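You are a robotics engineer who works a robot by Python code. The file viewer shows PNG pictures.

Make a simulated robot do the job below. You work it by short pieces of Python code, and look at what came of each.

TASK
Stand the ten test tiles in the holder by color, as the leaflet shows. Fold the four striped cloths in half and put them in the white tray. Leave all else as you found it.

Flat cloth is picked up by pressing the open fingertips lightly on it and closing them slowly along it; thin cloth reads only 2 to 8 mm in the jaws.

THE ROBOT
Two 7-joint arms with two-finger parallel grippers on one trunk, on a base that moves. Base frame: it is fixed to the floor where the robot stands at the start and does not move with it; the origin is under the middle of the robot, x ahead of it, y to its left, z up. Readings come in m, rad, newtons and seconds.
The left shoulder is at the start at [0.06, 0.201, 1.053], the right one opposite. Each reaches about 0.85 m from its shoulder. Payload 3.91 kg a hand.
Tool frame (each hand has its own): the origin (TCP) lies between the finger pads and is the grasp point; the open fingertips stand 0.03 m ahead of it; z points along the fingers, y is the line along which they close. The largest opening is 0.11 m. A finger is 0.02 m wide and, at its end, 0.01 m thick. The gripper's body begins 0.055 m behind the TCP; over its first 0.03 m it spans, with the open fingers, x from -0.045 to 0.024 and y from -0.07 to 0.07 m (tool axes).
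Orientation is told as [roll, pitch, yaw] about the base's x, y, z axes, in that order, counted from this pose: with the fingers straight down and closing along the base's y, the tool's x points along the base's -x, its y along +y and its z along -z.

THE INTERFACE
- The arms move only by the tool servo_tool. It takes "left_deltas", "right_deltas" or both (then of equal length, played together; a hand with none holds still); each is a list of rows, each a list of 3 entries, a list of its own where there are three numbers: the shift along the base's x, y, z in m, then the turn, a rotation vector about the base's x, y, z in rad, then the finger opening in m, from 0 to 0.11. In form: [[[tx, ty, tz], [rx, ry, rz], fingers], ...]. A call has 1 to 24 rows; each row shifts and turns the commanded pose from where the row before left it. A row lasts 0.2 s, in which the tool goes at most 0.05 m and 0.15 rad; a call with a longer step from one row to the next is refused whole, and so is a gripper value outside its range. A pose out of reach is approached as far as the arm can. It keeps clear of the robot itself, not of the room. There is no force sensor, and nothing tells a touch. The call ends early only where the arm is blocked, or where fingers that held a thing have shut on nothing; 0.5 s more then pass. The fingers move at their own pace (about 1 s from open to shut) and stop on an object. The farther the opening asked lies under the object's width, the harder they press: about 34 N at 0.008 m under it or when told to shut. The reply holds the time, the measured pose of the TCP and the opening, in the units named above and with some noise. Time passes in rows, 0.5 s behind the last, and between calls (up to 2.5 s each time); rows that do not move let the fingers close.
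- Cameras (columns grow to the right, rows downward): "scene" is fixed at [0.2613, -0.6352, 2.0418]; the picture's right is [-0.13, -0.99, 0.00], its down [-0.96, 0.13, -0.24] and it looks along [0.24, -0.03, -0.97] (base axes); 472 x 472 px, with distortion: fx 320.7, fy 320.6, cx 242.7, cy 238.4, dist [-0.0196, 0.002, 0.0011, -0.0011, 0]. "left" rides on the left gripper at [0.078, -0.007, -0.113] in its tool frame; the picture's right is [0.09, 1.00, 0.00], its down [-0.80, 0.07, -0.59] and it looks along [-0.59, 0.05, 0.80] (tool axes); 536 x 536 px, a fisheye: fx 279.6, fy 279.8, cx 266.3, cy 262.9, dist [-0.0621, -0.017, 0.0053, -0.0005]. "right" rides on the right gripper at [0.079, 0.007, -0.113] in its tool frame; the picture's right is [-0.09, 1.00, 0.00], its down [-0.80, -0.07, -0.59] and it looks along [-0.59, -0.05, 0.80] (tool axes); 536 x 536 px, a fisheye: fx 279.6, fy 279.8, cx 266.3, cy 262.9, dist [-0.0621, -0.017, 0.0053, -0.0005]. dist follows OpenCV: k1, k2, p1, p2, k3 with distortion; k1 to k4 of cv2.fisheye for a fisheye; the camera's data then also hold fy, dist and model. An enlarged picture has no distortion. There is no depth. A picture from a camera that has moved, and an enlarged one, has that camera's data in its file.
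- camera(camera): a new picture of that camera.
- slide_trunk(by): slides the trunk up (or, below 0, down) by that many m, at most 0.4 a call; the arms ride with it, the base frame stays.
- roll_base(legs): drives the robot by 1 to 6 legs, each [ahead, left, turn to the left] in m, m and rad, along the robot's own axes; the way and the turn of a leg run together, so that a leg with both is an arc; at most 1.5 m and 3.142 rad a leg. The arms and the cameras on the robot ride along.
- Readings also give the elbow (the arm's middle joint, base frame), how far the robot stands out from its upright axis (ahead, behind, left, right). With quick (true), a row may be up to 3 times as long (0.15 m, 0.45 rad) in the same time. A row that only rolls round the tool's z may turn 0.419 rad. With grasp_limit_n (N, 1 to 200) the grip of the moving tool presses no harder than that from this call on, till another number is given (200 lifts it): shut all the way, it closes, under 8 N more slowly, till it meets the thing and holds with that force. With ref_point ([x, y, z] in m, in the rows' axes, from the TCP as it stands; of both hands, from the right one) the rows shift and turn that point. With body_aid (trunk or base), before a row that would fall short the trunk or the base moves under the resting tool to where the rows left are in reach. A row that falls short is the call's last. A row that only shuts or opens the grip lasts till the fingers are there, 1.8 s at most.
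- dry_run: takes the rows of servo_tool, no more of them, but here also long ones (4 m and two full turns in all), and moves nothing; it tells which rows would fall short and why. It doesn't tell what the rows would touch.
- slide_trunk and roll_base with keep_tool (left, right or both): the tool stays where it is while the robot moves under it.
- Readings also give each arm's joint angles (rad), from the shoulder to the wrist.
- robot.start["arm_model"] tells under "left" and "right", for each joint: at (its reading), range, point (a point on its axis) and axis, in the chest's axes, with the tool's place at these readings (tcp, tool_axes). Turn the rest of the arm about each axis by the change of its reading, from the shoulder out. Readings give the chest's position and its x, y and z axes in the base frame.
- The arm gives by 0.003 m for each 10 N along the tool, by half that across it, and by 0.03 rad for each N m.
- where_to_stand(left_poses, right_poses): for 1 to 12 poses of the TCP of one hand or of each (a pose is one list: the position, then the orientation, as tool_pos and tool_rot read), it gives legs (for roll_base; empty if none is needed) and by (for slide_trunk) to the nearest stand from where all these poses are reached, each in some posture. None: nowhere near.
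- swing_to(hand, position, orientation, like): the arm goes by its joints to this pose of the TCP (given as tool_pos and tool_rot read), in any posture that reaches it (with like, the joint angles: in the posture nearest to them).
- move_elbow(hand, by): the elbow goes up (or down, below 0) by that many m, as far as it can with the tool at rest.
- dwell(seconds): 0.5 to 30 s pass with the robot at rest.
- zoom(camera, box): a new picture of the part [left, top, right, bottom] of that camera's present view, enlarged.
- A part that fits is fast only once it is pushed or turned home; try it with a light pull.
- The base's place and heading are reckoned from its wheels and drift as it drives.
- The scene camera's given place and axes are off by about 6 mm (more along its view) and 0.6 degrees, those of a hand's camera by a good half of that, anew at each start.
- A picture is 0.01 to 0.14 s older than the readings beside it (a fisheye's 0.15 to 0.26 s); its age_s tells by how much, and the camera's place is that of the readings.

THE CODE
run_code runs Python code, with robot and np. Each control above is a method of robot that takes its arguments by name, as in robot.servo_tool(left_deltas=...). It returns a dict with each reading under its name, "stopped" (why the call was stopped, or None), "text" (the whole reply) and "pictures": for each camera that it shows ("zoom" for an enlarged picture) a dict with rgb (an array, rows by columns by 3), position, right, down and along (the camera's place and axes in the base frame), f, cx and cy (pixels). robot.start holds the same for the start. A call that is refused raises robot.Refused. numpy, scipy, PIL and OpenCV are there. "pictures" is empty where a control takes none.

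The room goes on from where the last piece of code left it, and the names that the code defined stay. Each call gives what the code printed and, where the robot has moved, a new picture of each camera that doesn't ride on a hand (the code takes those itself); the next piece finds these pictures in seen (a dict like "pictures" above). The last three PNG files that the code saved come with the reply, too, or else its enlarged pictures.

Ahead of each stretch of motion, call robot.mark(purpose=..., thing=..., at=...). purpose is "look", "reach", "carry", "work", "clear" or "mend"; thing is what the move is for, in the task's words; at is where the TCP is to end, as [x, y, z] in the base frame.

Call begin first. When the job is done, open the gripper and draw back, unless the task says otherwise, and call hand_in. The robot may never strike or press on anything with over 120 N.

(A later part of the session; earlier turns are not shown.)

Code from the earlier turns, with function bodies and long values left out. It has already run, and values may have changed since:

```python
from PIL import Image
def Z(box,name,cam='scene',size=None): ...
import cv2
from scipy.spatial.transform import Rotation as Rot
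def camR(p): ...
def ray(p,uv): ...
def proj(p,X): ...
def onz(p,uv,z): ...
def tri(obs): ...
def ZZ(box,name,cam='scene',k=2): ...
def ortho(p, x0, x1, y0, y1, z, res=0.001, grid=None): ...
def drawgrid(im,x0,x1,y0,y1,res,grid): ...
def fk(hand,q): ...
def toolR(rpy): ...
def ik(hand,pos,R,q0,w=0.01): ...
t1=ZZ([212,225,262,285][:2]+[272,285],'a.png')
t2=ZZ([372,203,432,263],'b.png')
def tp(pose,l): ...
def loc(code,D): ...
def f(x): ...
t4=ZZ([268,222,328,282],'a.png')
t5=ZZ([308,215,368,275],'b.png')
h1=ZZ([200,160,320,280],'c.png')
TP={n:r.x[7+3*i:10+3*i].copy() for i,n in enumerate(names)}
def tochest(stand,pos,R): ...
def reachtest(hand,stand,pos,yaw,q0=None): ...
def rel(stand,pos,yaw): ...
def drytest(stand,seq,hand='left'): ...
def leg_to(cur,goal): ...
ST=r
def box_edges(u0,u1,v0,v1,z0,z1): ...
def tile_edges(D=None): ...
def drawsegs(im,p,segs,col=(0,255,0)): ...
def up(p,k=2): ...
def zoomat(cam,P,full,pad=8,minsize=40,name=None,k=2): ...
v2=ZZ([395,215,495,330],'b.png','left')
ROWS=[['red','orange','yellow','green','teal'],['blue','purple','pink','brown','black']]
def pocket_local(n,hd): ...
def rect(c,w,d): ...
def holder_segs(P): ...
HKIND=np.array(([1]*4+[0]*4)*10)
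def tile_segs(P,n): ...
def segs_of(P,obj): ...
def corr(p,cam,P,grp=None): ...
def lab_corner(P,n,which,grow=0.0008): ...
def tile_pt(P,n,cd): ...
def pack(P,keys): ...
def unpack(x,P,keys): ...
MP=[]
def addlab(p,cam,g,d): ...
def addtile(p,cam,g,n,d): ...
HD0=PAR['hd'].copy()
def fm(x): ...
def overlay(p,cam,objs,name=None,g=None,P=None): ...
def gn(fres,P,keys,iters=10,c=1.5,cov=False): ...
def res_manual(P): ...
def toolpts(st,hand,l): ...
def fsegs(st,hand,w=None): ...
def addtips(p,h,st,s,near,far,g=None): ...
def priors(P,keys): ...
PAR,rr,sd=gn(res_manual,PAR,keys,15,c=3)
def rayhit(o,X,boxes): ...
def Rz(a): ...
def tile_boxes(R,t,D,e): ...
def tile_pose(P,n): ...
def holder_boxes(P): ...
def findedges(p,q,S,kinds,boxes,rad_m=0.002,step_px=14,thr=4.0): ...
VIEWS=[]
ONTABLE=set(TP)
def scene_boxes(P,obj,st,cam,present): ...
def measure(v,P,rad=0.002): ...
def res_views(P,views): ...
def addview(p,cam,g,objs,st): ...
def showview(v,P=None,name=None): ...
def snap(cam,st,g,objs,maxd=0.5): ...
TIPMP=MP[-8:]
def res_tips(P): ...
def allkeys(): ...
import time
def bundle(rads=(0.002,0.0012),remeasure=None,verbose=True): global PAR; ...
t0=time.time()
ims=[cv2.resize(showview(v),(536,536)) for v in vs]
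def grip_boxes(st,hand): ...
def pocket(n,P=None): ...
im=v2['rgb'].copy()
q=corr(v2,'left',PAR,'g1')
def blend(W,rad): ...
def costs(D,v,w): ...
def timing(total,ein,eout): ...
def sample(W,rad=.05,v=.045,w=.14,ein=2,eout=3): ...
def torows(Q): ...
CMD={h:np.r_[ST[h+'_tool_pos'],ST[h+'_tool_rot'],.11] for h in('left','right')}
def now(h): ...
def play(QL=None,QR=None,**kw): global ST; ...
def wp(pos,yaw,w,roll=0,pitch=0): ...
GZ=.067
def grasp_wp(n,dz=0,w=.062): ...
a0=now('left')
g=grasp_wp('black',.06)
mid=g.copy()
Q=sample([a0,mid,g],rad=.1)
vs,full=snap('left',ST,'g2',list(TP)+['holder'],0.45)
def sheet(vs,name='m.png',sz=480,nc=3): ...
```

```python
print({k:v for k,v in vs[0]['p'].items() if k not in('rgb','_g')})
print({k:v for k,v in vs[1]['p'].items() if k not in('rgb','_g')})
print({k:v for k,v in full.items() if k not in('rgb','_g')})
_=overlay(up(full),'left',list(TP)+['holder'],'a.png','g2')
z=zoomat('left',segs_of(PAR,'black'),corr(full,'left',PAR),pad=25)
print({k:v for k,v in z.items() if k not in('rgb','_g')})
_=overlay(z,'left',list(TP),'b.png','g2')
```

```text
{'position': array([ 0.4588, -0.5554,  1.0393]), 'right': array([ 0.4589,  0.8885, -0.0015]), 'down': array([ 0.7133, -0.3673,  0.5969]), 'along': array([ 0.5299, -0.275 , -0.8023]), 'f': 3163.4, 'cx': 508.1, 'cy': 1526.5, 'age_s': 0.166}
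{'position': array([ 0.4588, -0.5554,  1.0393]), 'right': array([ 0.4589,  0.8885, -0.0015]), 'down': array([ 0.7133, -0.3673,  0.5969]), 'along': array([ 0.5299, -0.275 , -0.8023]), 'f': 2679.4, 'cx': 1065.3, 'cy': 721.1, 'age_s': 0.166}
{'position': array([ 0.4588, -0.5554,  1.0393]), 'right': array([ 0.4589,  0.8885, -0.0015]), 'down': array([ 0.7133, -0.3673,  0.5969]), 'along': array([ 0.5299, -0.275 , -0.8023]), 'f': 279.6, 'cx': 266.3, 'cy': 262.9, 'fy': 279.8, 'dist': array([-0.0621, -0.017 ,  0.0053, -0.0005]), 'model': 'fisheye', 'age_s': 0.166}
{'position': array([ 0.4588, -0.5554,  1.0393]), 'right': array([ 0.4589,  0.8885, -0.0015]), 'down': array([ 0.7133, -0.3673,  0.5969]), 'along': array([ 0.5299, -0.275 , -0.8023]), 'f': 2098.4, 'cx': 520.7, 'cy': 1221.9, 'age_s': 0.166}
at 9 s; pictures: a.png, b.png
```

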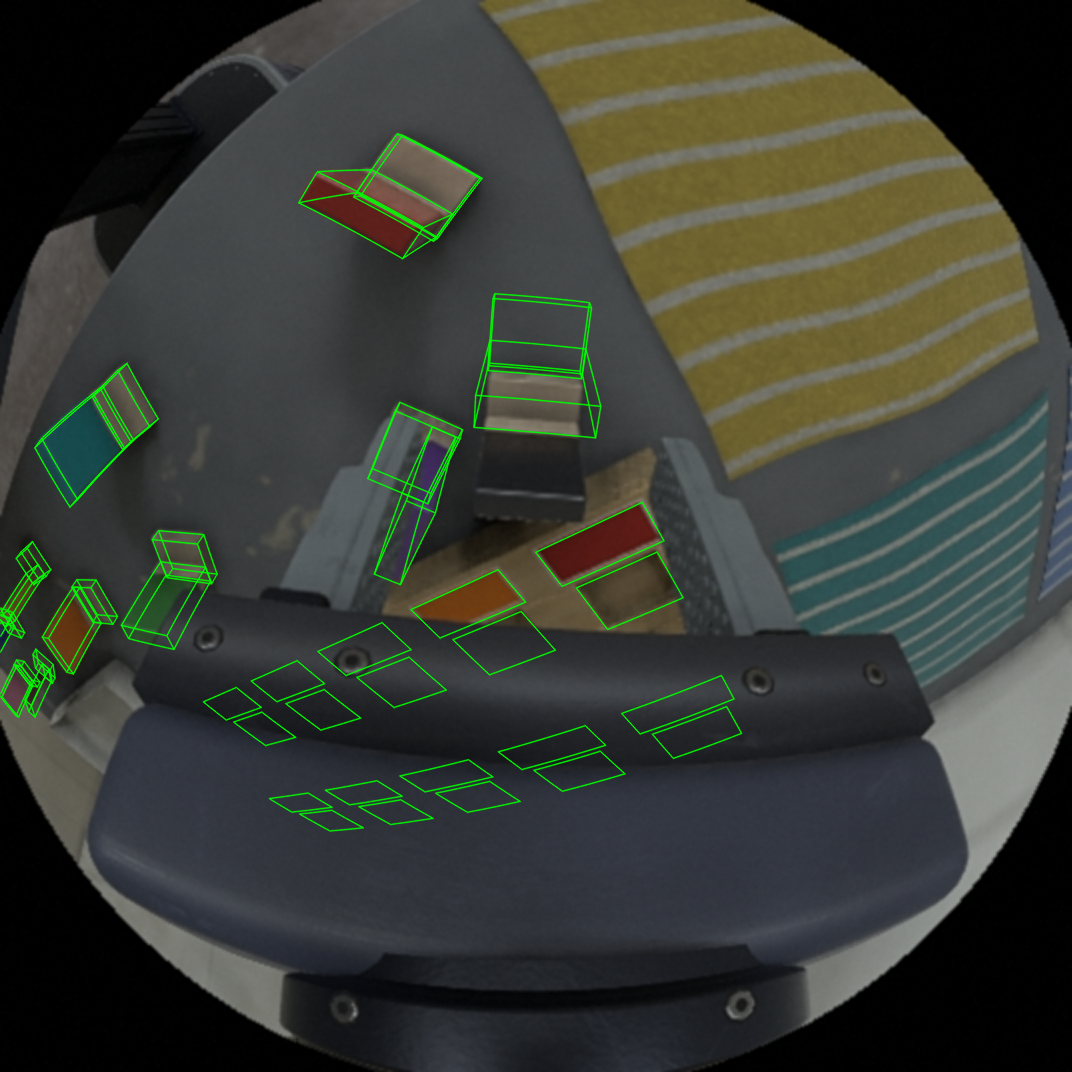

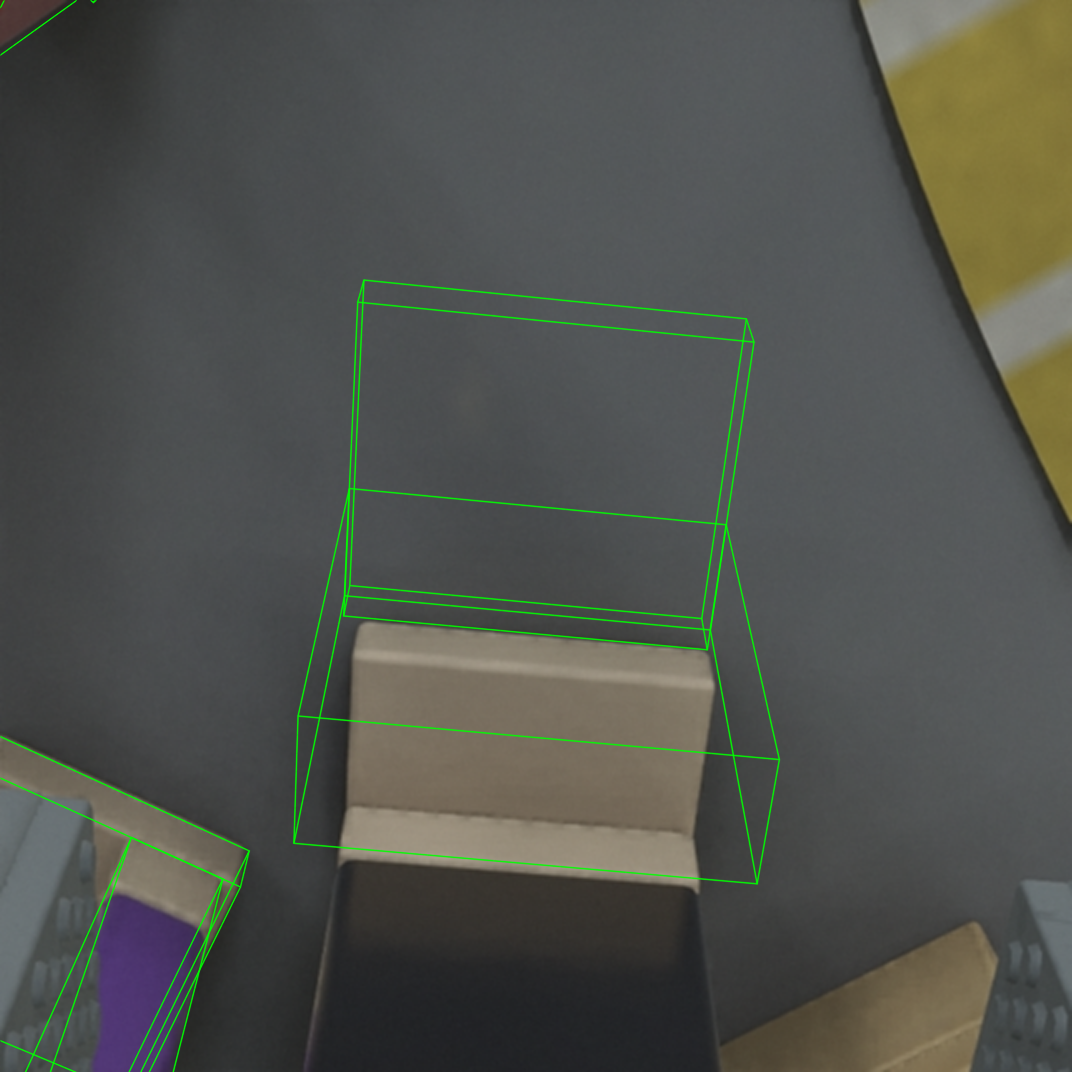

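```python
def forget(n):
    for v in VIEWS:
        if n in v['objs']:
            v['objs']=[o for o in v['objs'] if o!=n];v.get('M',{}).pop(n,None)
forget('black')
q=corr(z,'left',PAR,'g2');zt=PAR['zt'][0]
F2=onz(q,[(356,621),(712,650)],zt);d=F2[1]-F2[0];psi=np.arctan2(-d[0],d[1])
c=F2.mean(0)[:2]+PAR['dim'][3]*np.array([np.cos(psi),np.sin(psi)]);print(c,psi,np.linalg.norm(d))
PAR['t_black']=np.r_[c,psi]
vs,full=snap('left',ST,'g2',['black'])
z=ZZ([290,235,360,320],None,'left');vs.append(addview(z,'left','g2',['holder'],ST))
bundle(rads=(.002,.001),remeasure=vs,verbose=False);print(PAR['t_black'],PAR['zt'],PAR['hp'])
sheet(vs,sz=700,nc=2)
_=ZZ([190,190,290,290],'b.png')
```

```text
[ 0.561  -0.6114] -0.5538220947238952 0.04030078214081975
n 3460 mad mm 0.15701002895335275
[ 0.5614 -0.6117 -0.5636] [0.7991] [ 0.6624 -0.7523  0.0707]
at 9 s; pictures: m.png, b.png
```

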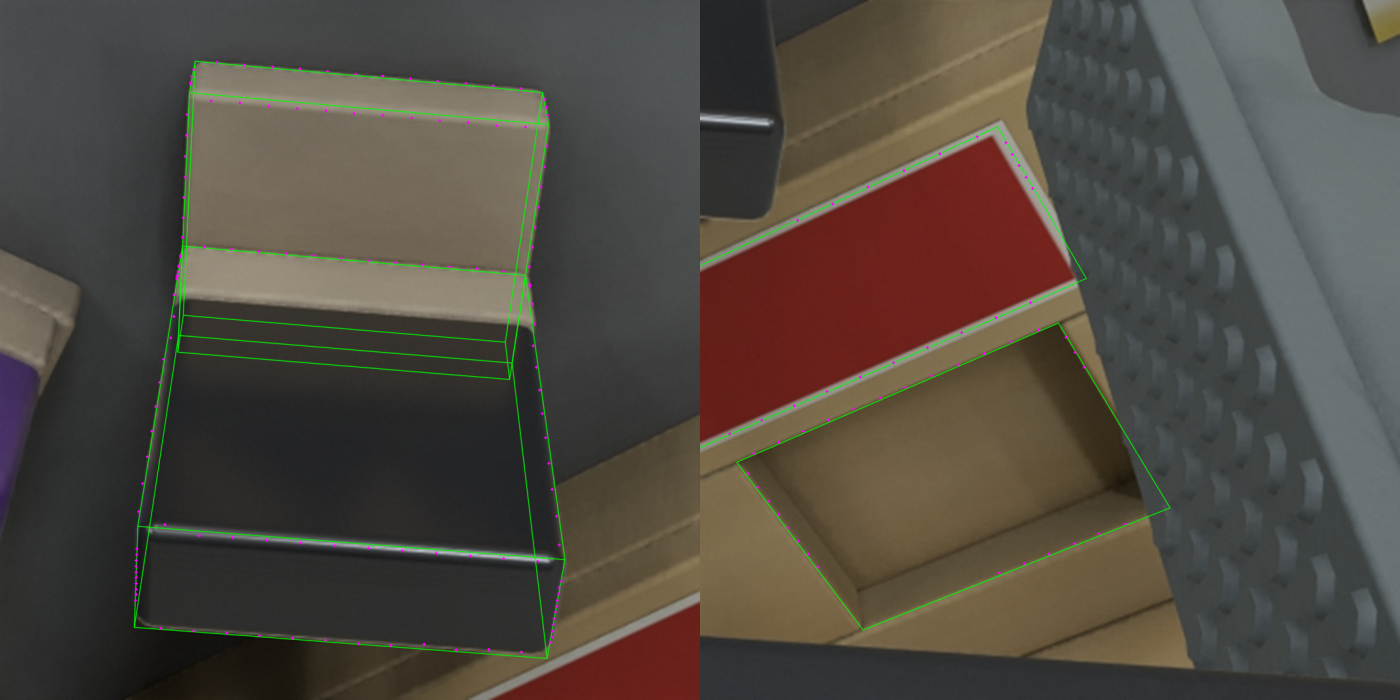

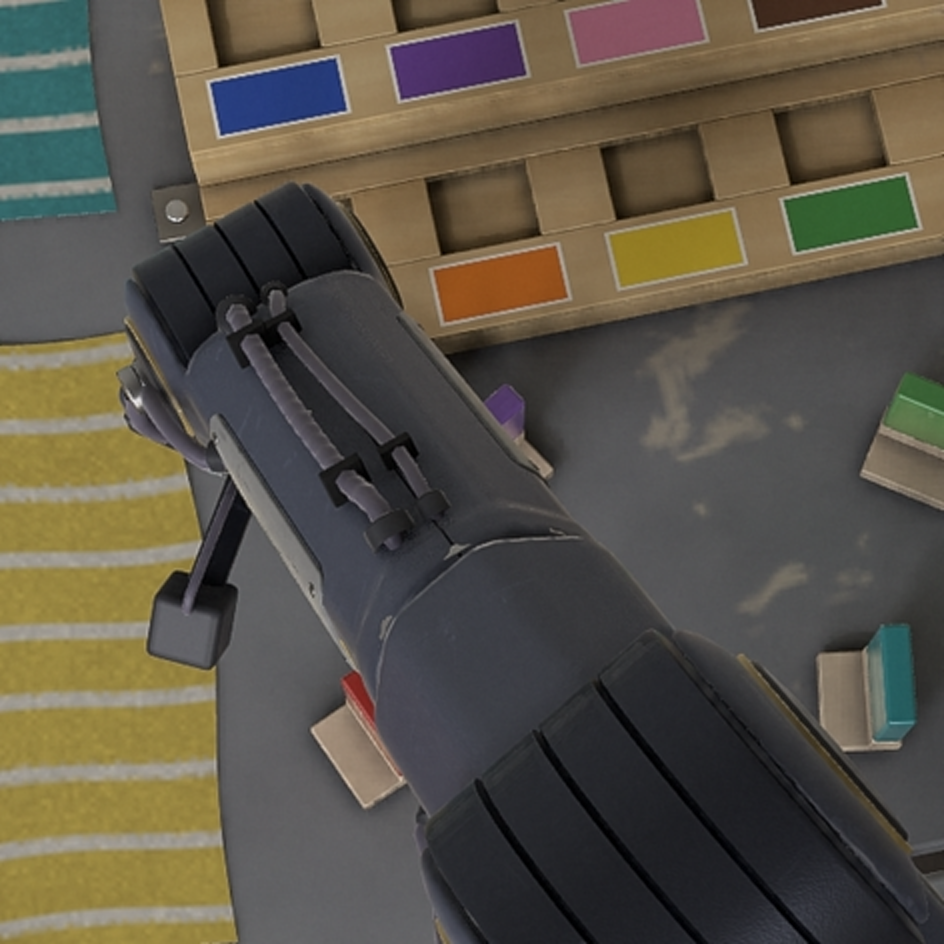

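```python
def finger_clear(n,w,du=0.0):
    """least horizontal gap between the finger tips (opening w) at tile n and the other plates"""
    t=PAR['t_'+n];W,T=PAR['dim'][:2];best=(9,None)
    for m in ONTABLE-{n}:
        g=np.array([[u,v,0] for u in np.linspace(-T/2,T/2,5) for v in np.linspace(-W/2,W/2,21)])
        X=tp([*PAR['t_'+m][:3],0],g)-[t[0],t[1],0];l=X@Rz(t[2])
        du_=np.maximum(np.abs(l[:,0]-du)-.01,0);av=np.abs(l[:,1]);dv=np.maximum(np.maximum(.02-av,av-(w/2+.011)),0)
        d=np.hypot(du_,dv).min()
        if d<best[0]: best=(round(d,4),m)
    return best
for n in sorted(ONTABLE): print(n,finger_clear(n,.062),finger_clear(n,.054,-.002))
print('clock',ST['clock'])
g=grasp_wp('purple',.058,.054)
robot.mark(purpose='reach',thing='purple test tile',at=[float(x) for x in grasp_wp('purple')[:3]])
play(sample([now('left'),g]))
vs,full=snap('left',ST,'g3',['purple','black','red','holder','green'],0.4)
_=overlay(up(full),'left',list(ONTABLE)+['holder'],'a.png')
```

```text
black (np.float64(0.0), 'purple') (np.float64(0.0), 'purple')
blue (np.float64(0.0517), 'brown') (np.float64(0.0497), 'brown')
brown (np.float64(0.046), 'blue') (np.float64(0.0451), 'blue')
green (np.float64(0.0802), 'teal') (np.float64(0.0782), 'teal')
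orange (np.float64(0.0376), 'yellow') (np.float64(0.0396), 'yellow')
pink (np.float64(0.083), 'brown') (np.float64(0.081), 'brown')
purple (np.float64(0.0048), 'black') (np.float64(0.0068), 'black')
red (np.float64(0.0653), 'black') (np.float64(0.0693), 'black')
teal (np.float64(0.0626), 'green') (np.float64(0.0671), 'green')
yellow (np.float64(0.0241), 'orange') (np.float64(0.0282), 'orange')
clock 9.1
left 11 rows t 12.0 pos [0.5534, -0.6627, 0.9245] rot [0.002, 0.0, 0.614] w 0.0531 err [-0.5 -0.5  0.4  2.   0.  -1.1] chest z 1.0529
at 12 s; pictures: scene, a.png
```

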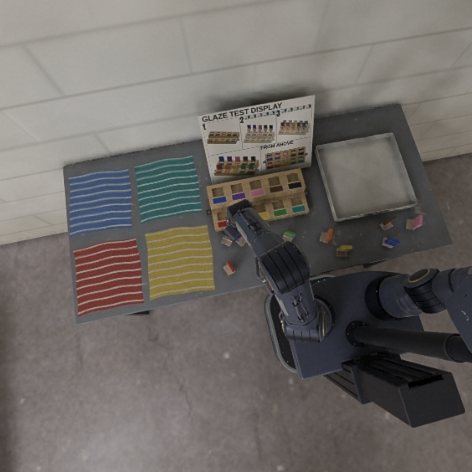

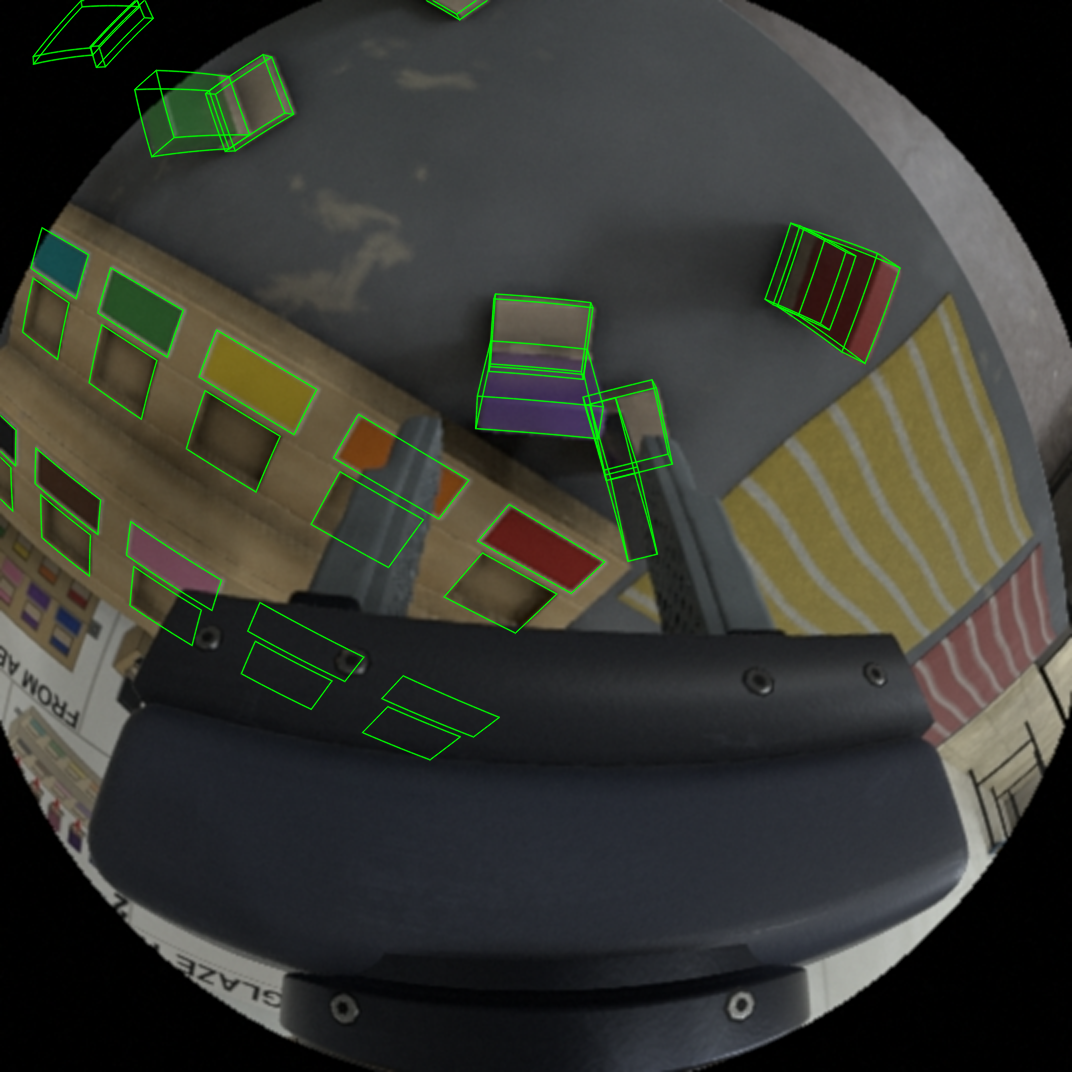

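```python
bundle(rads=(.002,.001),remeasure=vs,verbose=False)
for k in ('zt','hp','c_left','g3','t_purple','t_black'):print(k,PAR[k])
def hold_rows(n): return [[[0,0,0],[0,0,0],float(n)]]
def descend_grip(n,g=None,du=0.0,force=20):
    a=now('left');b=grasp_wp(n,0,a[6]);b[:2]+=du*np.array([np.cos(b[5]),np.sin(b[5])])
    if g: b[:3]-=PAR[g][:3]
    m=b.copy();m[2]+=.035
    Q=sample([a,m,b] if a[2]>m[2]+.005 else [a,b],rad=.02,v=.025,ein=1,eout=2)
    c=Q[-1].copy();c[6]=.02
    return play(np.vstack([Q,Q[-1],c]),grasp_limit_n=force)
descend_grip('purple','g3',-.0015)
print(ST['text'])
full=robot.camera(camera='left')['pictures']['left']
z=zoomat('left',segs_of(PAR,'purple'),corr(full,'left',PAR),pad=25)
_=overlay(z,'left',['purple','black'],'a.png')
```

```text
n 4530 mad mm 0.15592370844086828
zt [0.7998]
hp [ 0.6621 -0.7521  0.0703]
c_left [-0.0019 -0.0017  0.0099  0.0029 -0.0004 -0.005 ]
g3 [-0.0001 -0.0003 -0.     -0.0013 -0.0013  0.0007]
t_purple [ 0.5536 -0.6618  0.6172]
t_black [ 0.561  -0.6112 -0.5622]
left 6 rows t 14.5 pos [0.5517, -0.6627, 0.8667] rot [0.003, 0.002, 0.614] w 0.0396 err [-0.8 -0.4 -0.1  3.   2.  -3.2] chest z 1.0529
clock: 14.5
left_tool_pos: [0.5517, -0.6627, 0.8667]
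left_tool_rot: [0.003, 0.002, 0.614]
left_width: 0.0396
left_joint angles: [-0.188, 0.578, -0.586, 1.944, -0.051, 0.593, 0.255]
left_elbow: [0.388, -0.724, 1.331]
right_tool_pos: [0.4096, -1.5592, 1.0204]
right_tool_rot: [0.002, 0.002, 0.096]
right_width: 0.1099
right_joint angles: [1.138, 0.002, -0.03, 1.73, -0.154, 1.091, -1.117]
right_elbow: [0.264, -1.323, 1.37]
left joints allow a turn about the tool's z of: [4.014, -3.665]
trunk travel left (down, up): [-0.497, 0.093]
robot x, y, heading: [0.1739, -1.0103, 0.097]
stands out: [0.46, 0.29, 0.37, 0.64]
chest position: [0.1746, -1.0129, 1.0529]
chest axes: [[0.9954, 0.0962, -0.0012], [-0.0962, 0.9954, 0.0006], [0.0012, -0.0005, 1.0]]
at 15 s; pictures: scene, a.png
```

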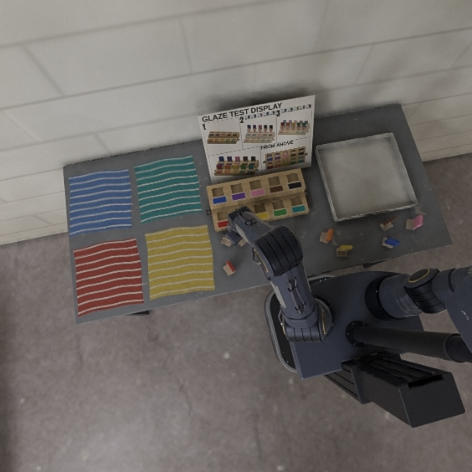

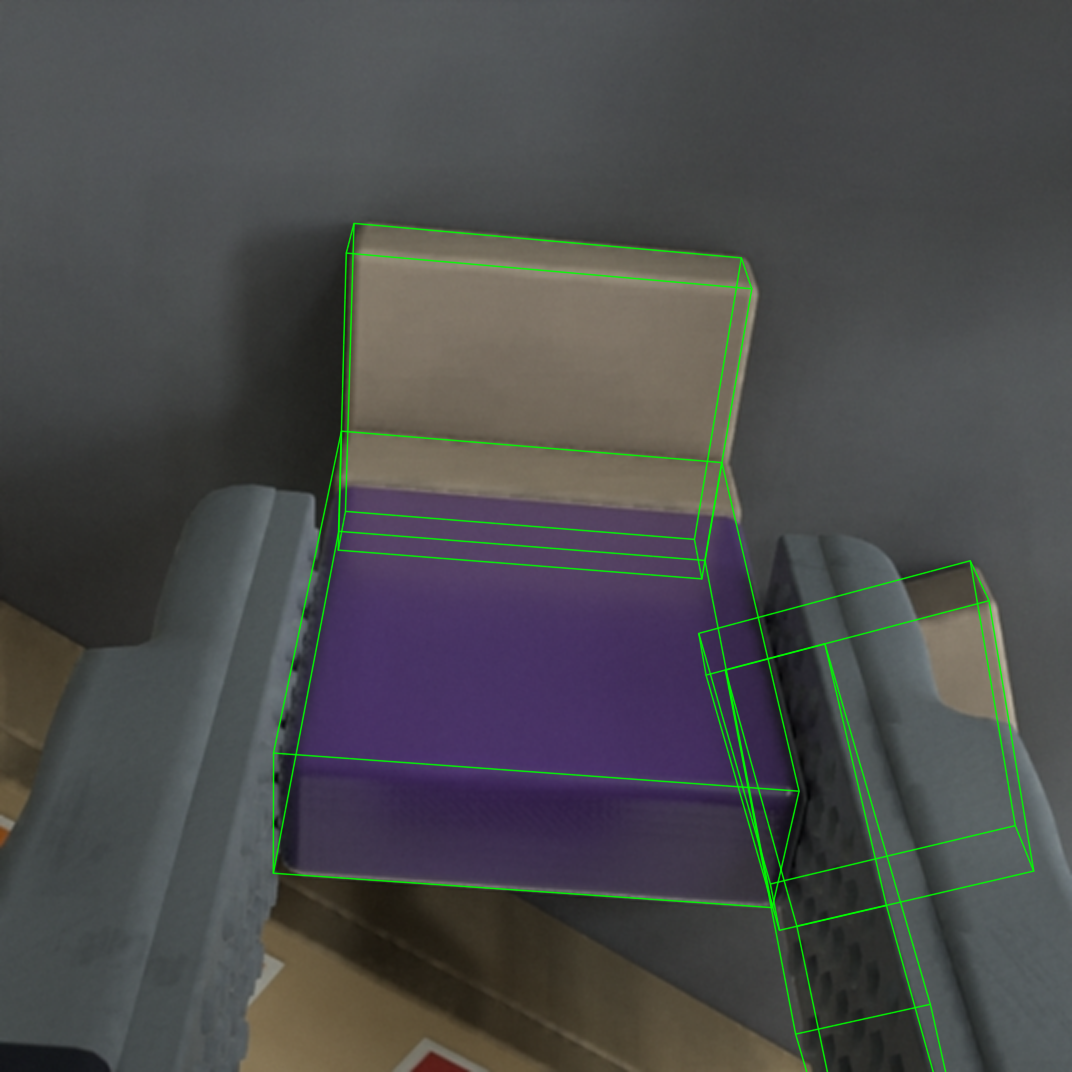

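```python
def tile_pose(P,n):
    v=P['t_'+n]
    if len(v)==6: return Rot.from_euler('xyz',[v[5],v[4],v[2]]).as_matrix(),np.array([v[0],v[1],v[3]])
    return Rz(v[2]),np.array([v[0],v[1],v[3] if len(v)>3 else P['zt'][0]])
def tile_segs(P,n):
    R,t=tile_pose(P,n);return np.array(tile_edges(P['dim']))@R.T+t
def seat(n):
    """tile origin when seated"""
    c=pocket(n);D=PAR['dim'];y=PAR['hp'][2]
    return c+(D[3]-D[4])/2*np.array([np.cos(y),np.sin(y),0])-[0,0,PAR['hd'][9]],y
HOV=.016
def carry(n,off_u=0.0,top=None,play_it=True):
    s,y=seat(n);a=now('left');zt=PAR['zt'][0]
    h=wp(s+[0,0,GZ+HOV],y,a[6]);h[:2]-=off_u*np.array([np.cos(y),np.sin(y)])
    top=top or zt+GZ+(.105 if n in ROWS[1] else .112)
    b=a.copy();b[2]=top;b[5]+=(y-a[5])*.04
    c=h.copy();c[2]=top
    Q=sample([a,b,c,h],rad=[0,.03,.025,0])
    if not play_it: return Q
    robot.mark(purpose='carry',thing=n+' test tile',at=[float(x) for x in h[:3]-[0,0,HOV]])
    return play(Q)
def fit_inhand(n,g,off_u=0.0,show=True):
    global PAR
    m=now('left');y=m[5]
    key='h'+n;P=PAR;P[g]=np.zeros(6)
    init=np.array([m[0]+off_u*np.cos(y),m[1]+off_u*np.sin(y),y,m[2]-GZ,0,0]);P['t_'+key]=init.copy()
    full=robot.camera(camera='left')['pictures']['left'];q=corr(full,'left',P)
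    R,t=tile_pose(P,key);ex=tile_boxes(R,t,P['dim'],.002);GB=grip_boxes(ST,'left')+ex
    hv=[];S=holder_segs(P).reshape(10,-1,3);Rq=camR(q)
    for i in range(10):
        X=S[i];c=(X-q['position'])@Rq;ang=np.arctan2(np.hypot(c[:,0],c[:,1]),c[:,2]);ok=(ang<.95)&~rayhit(q['position'],X,GB)
        if ok.mean()>.2 and np.linalg.norm(X.mean(0)[:2]-m[:2])<.19:
            v=dict(p=zoomat('left',X[ok],q,pad=8),cam='left',g=g,objs=['holder'],st=ST,present=set(ONTABLE),extra=ex);hv.append(v)
    for rad in(.003,.001):
        for v in hv: measure(v,P,rad)
        P,rr,sd=gn(lambda P:res_views(P,hv),P,[g],4,c=1.0)
    print('holder pts',len(rr),'mad',round(np.median(np.abs(rr))*.4,3),'g',P[g]*1000)
    tv=dict(p=zoomat('left',tile_segs(P,key),q,pad=14),cam='left',g=g,objs=[key],st=ST,present={key})
    init[[0,1,3]]+=P[g][:3];P['t_'+key]=init.copy()
    def rt(P):
        v=P['t_'+key];return np.r_[res_views(P,[tv]),np.tile([(v[3]-init[3])/.001,v[4]/.02,v[5]/.006],3)]
    for rad in(.003,.0015,.001):
        measure(tv,P,rad);P,rr,sd=gn(rt,P,['t_'+key],5,c=1.0)
    PAR=P;v=P['t_'+key];s,ys=seat(n)
    R,t=tile_pose(P,key);D=P['dim'];fc=t+R@[(D[4]-D[3])/2,0,0]
    e=pocket(n)-fc
    print('tile pts',len(rr),'mad',round(np.median(np.abs(rr))*.4,3),'dz,pitch,roll',((v[3]-init[3])*1000).round(1),v[4:].round(4),'| foot->pocket mm',(e*1000).round(2),'yaw deg',np.degrees(ys-v[2]).round(2))
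    if show:
        im=showview(tv);drawsegs(im,corr(tv['p'],'left',P,g),holder_segs(P),(255,255,0))
        Image.fromarray(np.hstack([im,overlay(up(full),'left',['holder',key],None,g)])).resize((1608,804)).save('a.png')
    VIEWS.extend(hv)
    return dict(e=e,dyaw=ys-v[2],pitch=v[4],roll=v[5],fc=fc-P[g][:3],m=m)
ONTABLE.discard('purple')
carry('purple',.002)
IH=fit_inhand('purple','g4',.002)
```

```text
left 10 rows t 17.6 pos [0.7472, -0.6697, 0.9453] rot [-0.003, 0.002, 0.077] w 0.0396 err [-0.2  1.1 -0.  -3.   2.   6.7] chest z 1.0529
holder pts 1283 mad 0.19 g [ 0.1937 -1.0884  0.438   0.115  -4.0032 -0.0003]
tile pts 113 mad 0.115 dz,pitch,roll -0.1 [ 0.0041 -0.0061] | foot->pocket mm [-0.59  0.25 -8.32] yaw deg -0.49
at 18 s; pictures: scene, a.png
```

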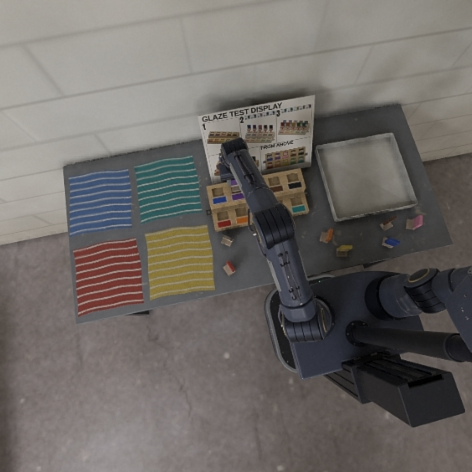

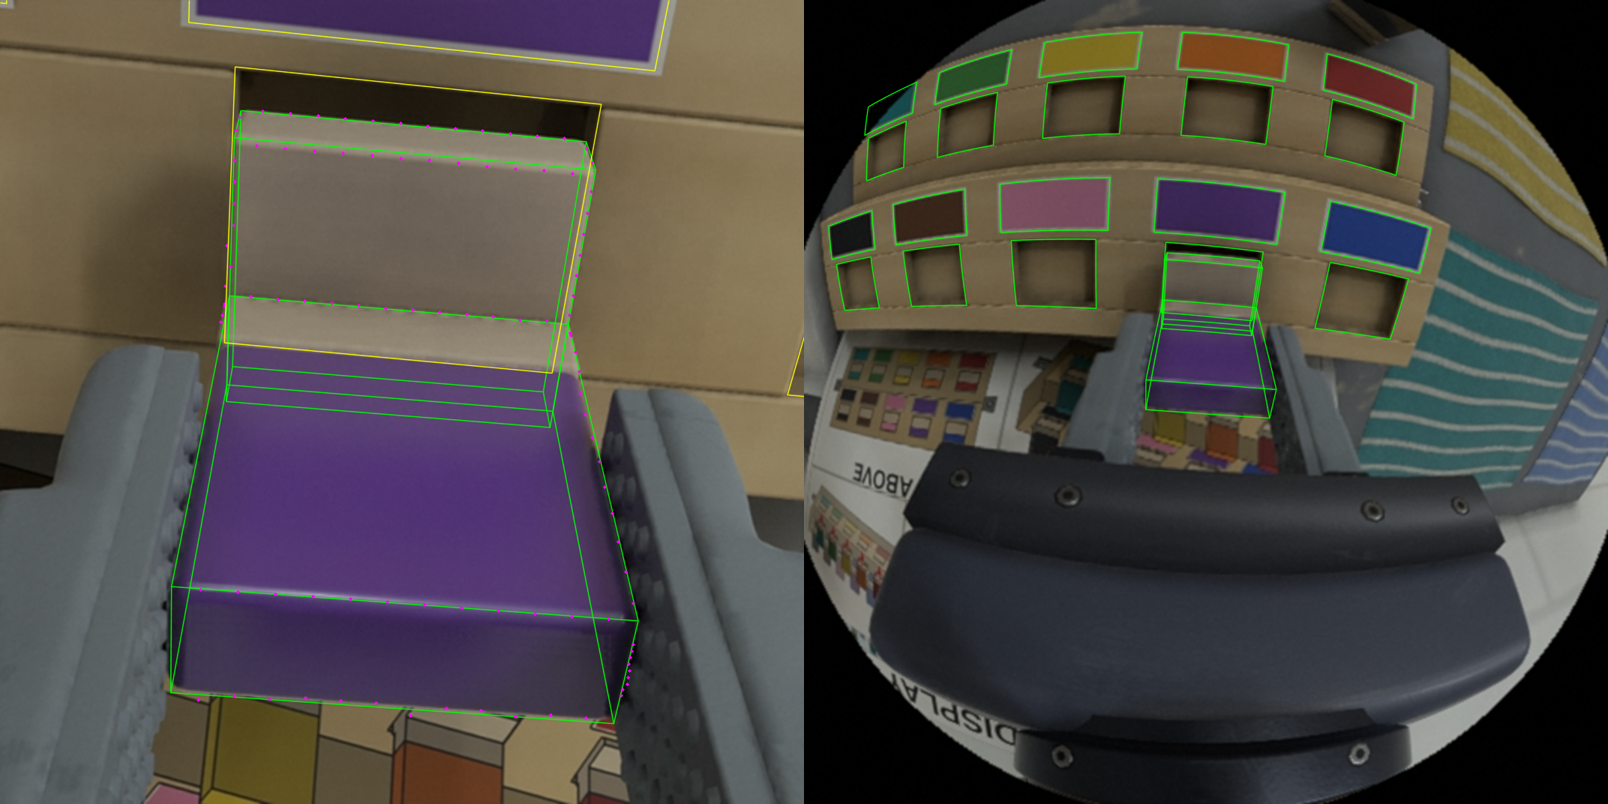

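```python
def insert(n,IH,g):
    a=now('left');b=a.copy();e=IH['e'];dy=IH['dyaw']
    r=IH['fc']-a[:3];shift=(Rz(dy)@r-r)
    b[:2]+=e[:2]-shift[:2];b[5]+=dy
    dz=e[2]-PAR['hd'][9]
    Q=[a]
    for f,fz in((.8,.2),(1,.45),(1,.7),(1,.9),(1,1)):
        q=a+(b-a)*f;q[2]=a[2]+dz*fz;Q.append(q)
    play(np.array(Q))
    return fit_inhand(n,g,OFFU)
OFFU=.002
IH2=insert('purple',IH,'g5')
```

```text
left 5 rows t 18.9 pos [0.7466, -0.6699, 0.9289] rot [-0.002, 0.004, 0.068] w 0.0396 err [-0.  -0.4 -0.1  1.   2.  -0.5] chest z 1.0529
holder pts 1075 mad 0.178 g [ 0.308   0.7257  0.736  -1.8515 -1.9546 -0.797 ]
tile pts 85 mad 0.156 dz,pitch,roll 1.0 [0.0047 0.    ] | foot->pocket mm [ 0.99 -0.72  6.67] yaw deg -0.1
at 19 s; pictures: scene, a.png
```

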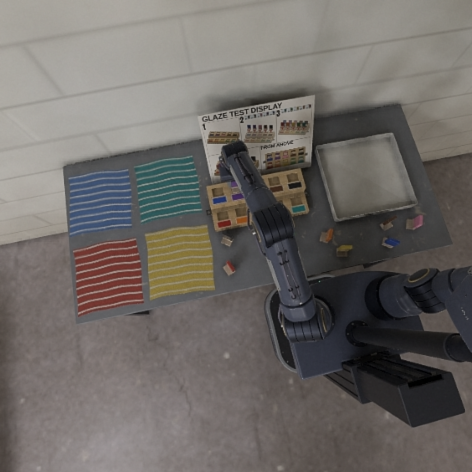

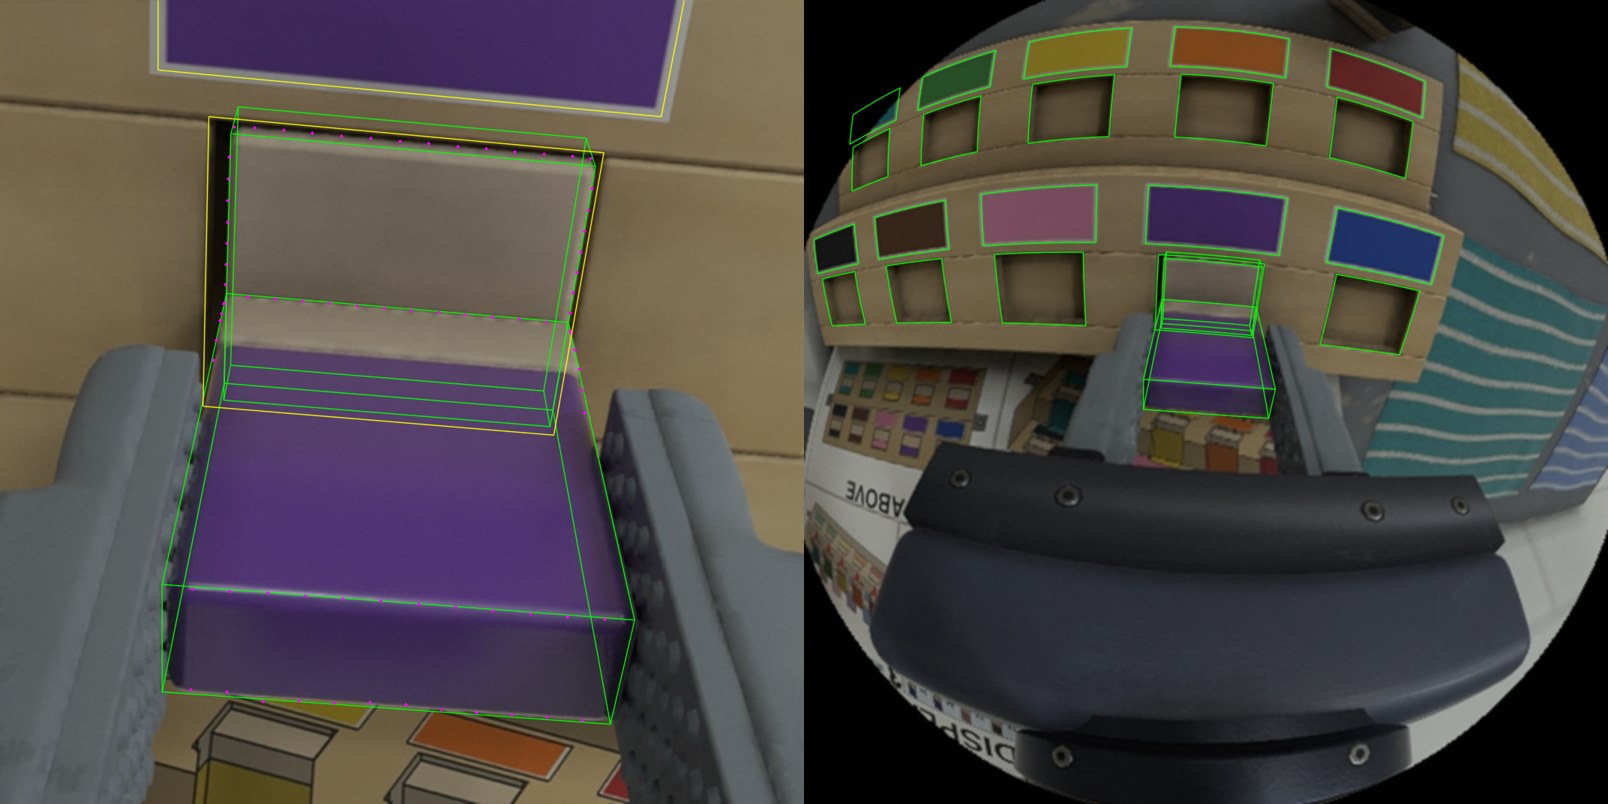

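```python
PLACED=[]
def release_and_reach(prev,n,w=.058,via=None):
    a=now('left');o=a.copy();o[6]=.054
    zt=PAR['zt'][0]
    u=o.copy();u[2]=max(a[2]+.062,zt+.175 if prev in ROWS[0] else 0)
    robot.mark(purpose='clear',thing=prev+' test tile',at=[float(x) for x in u[:3]])
    play(np.array([a,o]))
    s,y=seat(prev);PAR['t_'+prev]=PAR['t_'+prev];PLACED.append(prev)
    h=grasp_wp(n,.058,w);h[5]+=0
    c=h.copy();c[2]=zt+.165;c[:2]+=(u-h)[:2]*.08;c[5]+=(u[5]-h[5])*.05
    u[:2]-=.004*np.array([np.cos(y),np.sin(y)])
    Q=sample([o,u]+(via or [])+[c,h],rad=[0,.025]+[.08]*len(via or [])+[.05,0])
    robot.mark(purpose='reach',thing=n+' test tile',at=[float(x) for x in grasp_wp(n)[:3]])
    return play(Q)
def check_tile(n,g,others=()):
    """refit tile n from the present view; True if it is where it was expected"""
    global PAR
    vs,full=snap('left',ST,g,[n,*others],0.33)
    old=PAR['t_'+n].copy();tv=[v for v in vs if v['objs']==[n]];P=PAR
    for rad in(.003,.0012):
        for v in tv: measure(v,P,rad)
        P,rr,sd=gn(lambda P:res_views(P,tv),P,['t_'+n],4,c=1.0)
    d=P['t_'+n]-old;ok=len(rr)>70 and np.median(np.abs(rr))*.4<.35 and np.abs(d[:2]).max()<.003
    print(n,'pts',len(rr),'mad',round(np.median(np.abs(rr))*.4,3),'shift mm/mrad',(d*1000).round(1),'ok',ok)
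    Image.fromarray(np.hstack([showview(tv[0],P),overlay(up(full),'left',list(ONTABLE)+['holder'],None,g,P)])).resize((1608,804)).save('b.png')
    for v in vs: measure(v,PAR,.002)
    return ok,P['t_'+n].copy()
release_and_reach('purple','black')
ok,tnew=check_tile('black','g6',['red','green'])
```

```text
left 1 rows t 19.5 pos [0.7467, -0.6691, 0.9283] rot [-0.003, -0.005, 0.068] w 0.0535 err [ 0.1  0.8 -0.6 -1.  -9.   0. ] chest z 1.0528
left 9 rows t 21.7 pos [0.561, -0.6114, 0.9246] rot [-0.002, -0.002, -0.567] w 0.0568 err [ 0.  -0.2 -0.2 -2.  -2.  -4.8] chest z 1.0526
black pts 125 mad 0.229 shift mm/mrad [-1.5 -0.5 -1.5] ok True
at 22 s; pictures: scene, b.png
```

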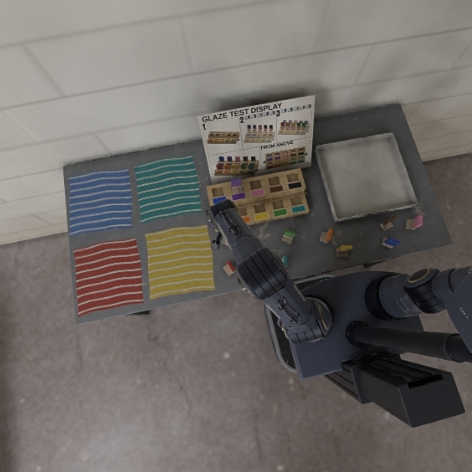

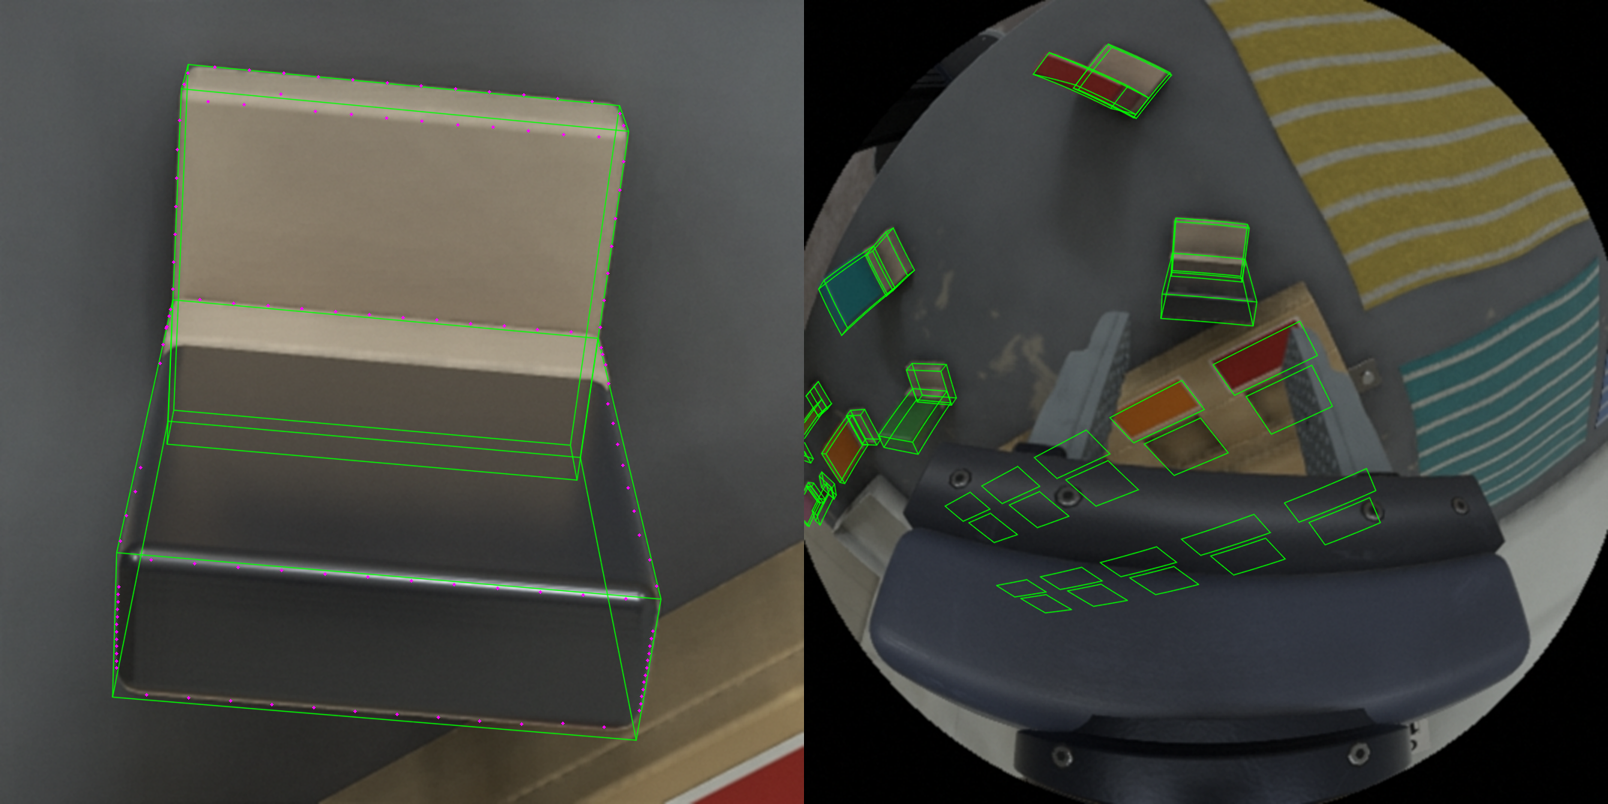

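```python
def dropg(g):
    VIEWS[:]=[v for v in VIEWS if v['g']!=g]
dropg('g6')
ok,tnew=check_tile('black','g6',['red','green'])
_=ZZ([205,165,265,225],'c.png')
if ok:
    PAR['t_black']=(PAR['t_black']+tnew)/2
    descend_grip('black')
    if .037<ST['left_width']<.042:
        ONTABLE.discard('black');carry('black')
```

```text
black pts 124 mad 0.229 shift mm/mrad [-1.4 -0.5 -0.8] ok True
left 6 rows t 24.2 pos [0.5601, -0.6109, 0.867] rot [-0.002, 0.0, -0.564] w 0.0396 err [-0.1  0.6  0.2 -2.   0.  -1.4] chest z 1.0526
left 13 rows t 27.2 pos [0.7656, -0.8959, 0.9443] rot [-0.002, 0.0, 0.071] w 0.0396 err [ 0.4 -0.6 -1.  -2.   0.   0.7] chest z 1.0532
at 27 s; pictures: scene, b.png, c.png
```

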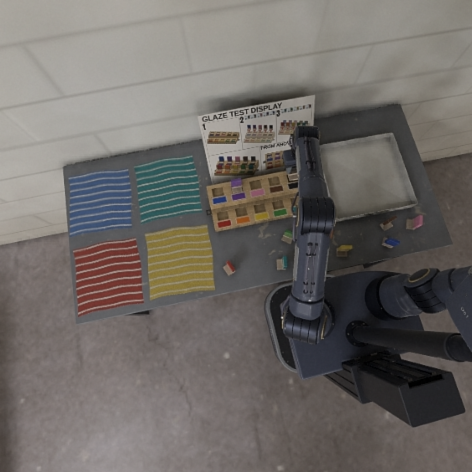

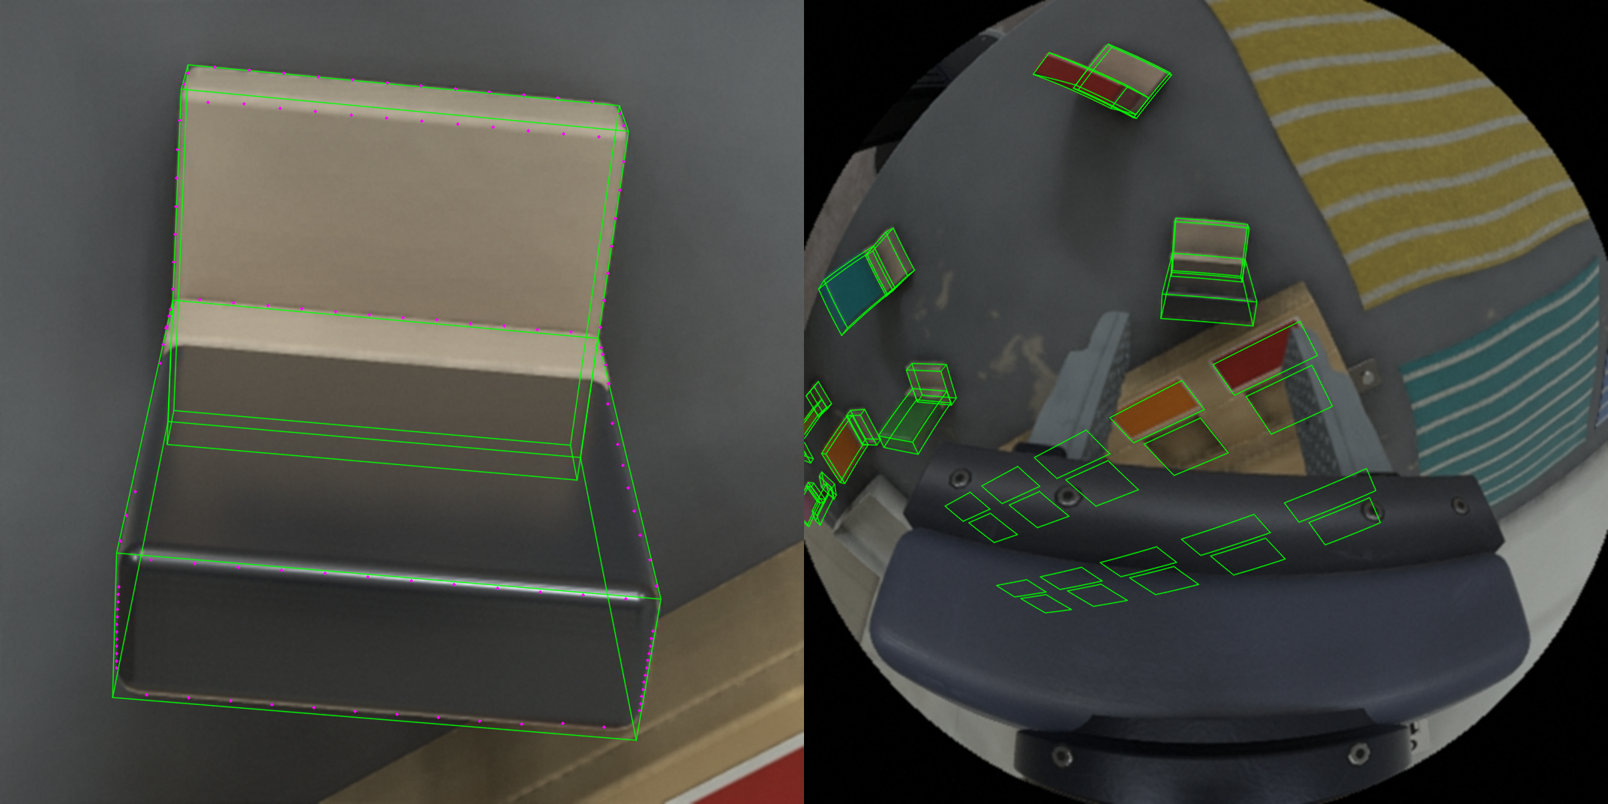

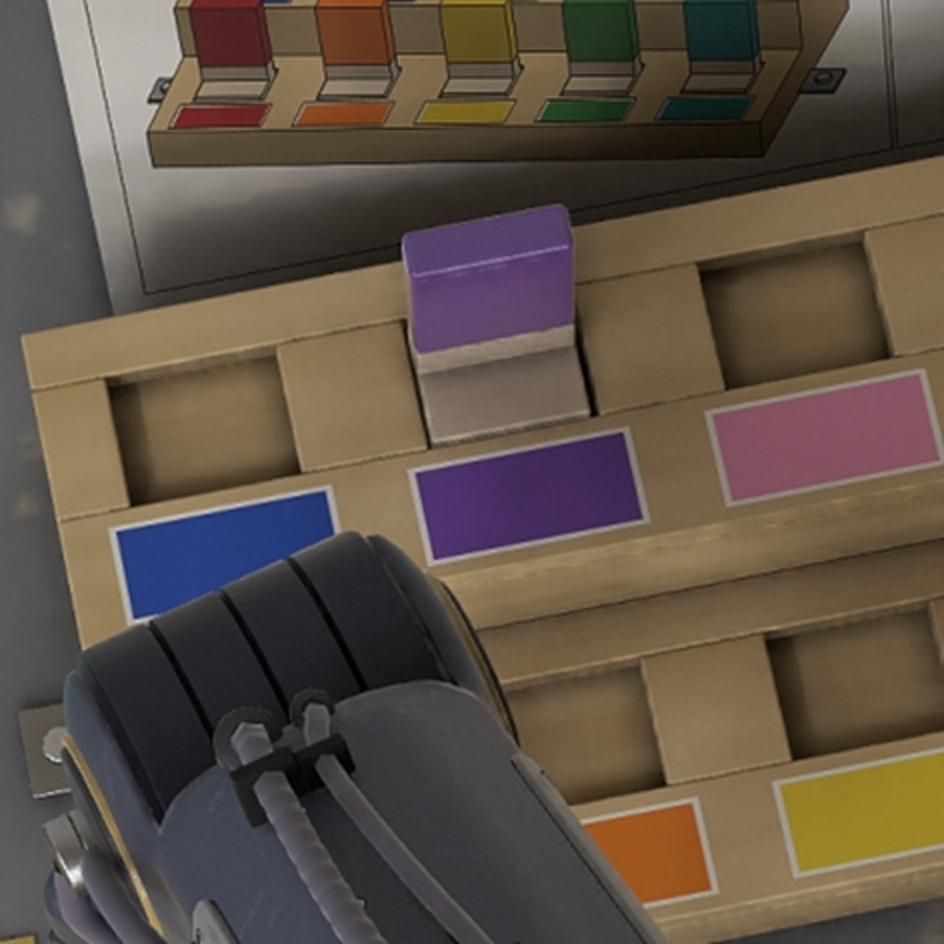

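```python
OFFU=0.0
IH=fit_inhand('black','g7')
import shutil;shutil.copy('a.png','c.png')
if np.abs(IH['e'][:2]).max()<.004 and abs(IH['dyaw'])<.04:
    IH2=insert('black',IH,'g8')
```

```text
holder pts 1302 mad 0.159 g [-0.5356 -0.5673  3.0953  2.5482 -3.5214  0.6965]
tile pts 97 mad 0.112 dz,pitch,roll -0.1 [-0.0022  0.0006] | foot->pocket mm [-0.98  0.92 -9.95] yaw deg -0.23
left 5 rows t 28.5 pos [0.7643, -0.895, 0.9289] rot [-0.003, -0.002, 0.07] w 0.0396 err [-0.3  0.   2.6 -1.  -2.   2.9] chest z 1.0533
holder pts 1386 mad 0.137 g [ 0.0846 -0.5622  0.1532  2.7075 -2.3861  0.3362]
tile pts 102 mad 0.152 dz,pitch,roll 1.5 [-0.0019  0.0004] | foot->pocket mm [1.02 0.19 6.79] yaw deg -0.16
at 29 s; pictures: scene, c.png, a.png
```

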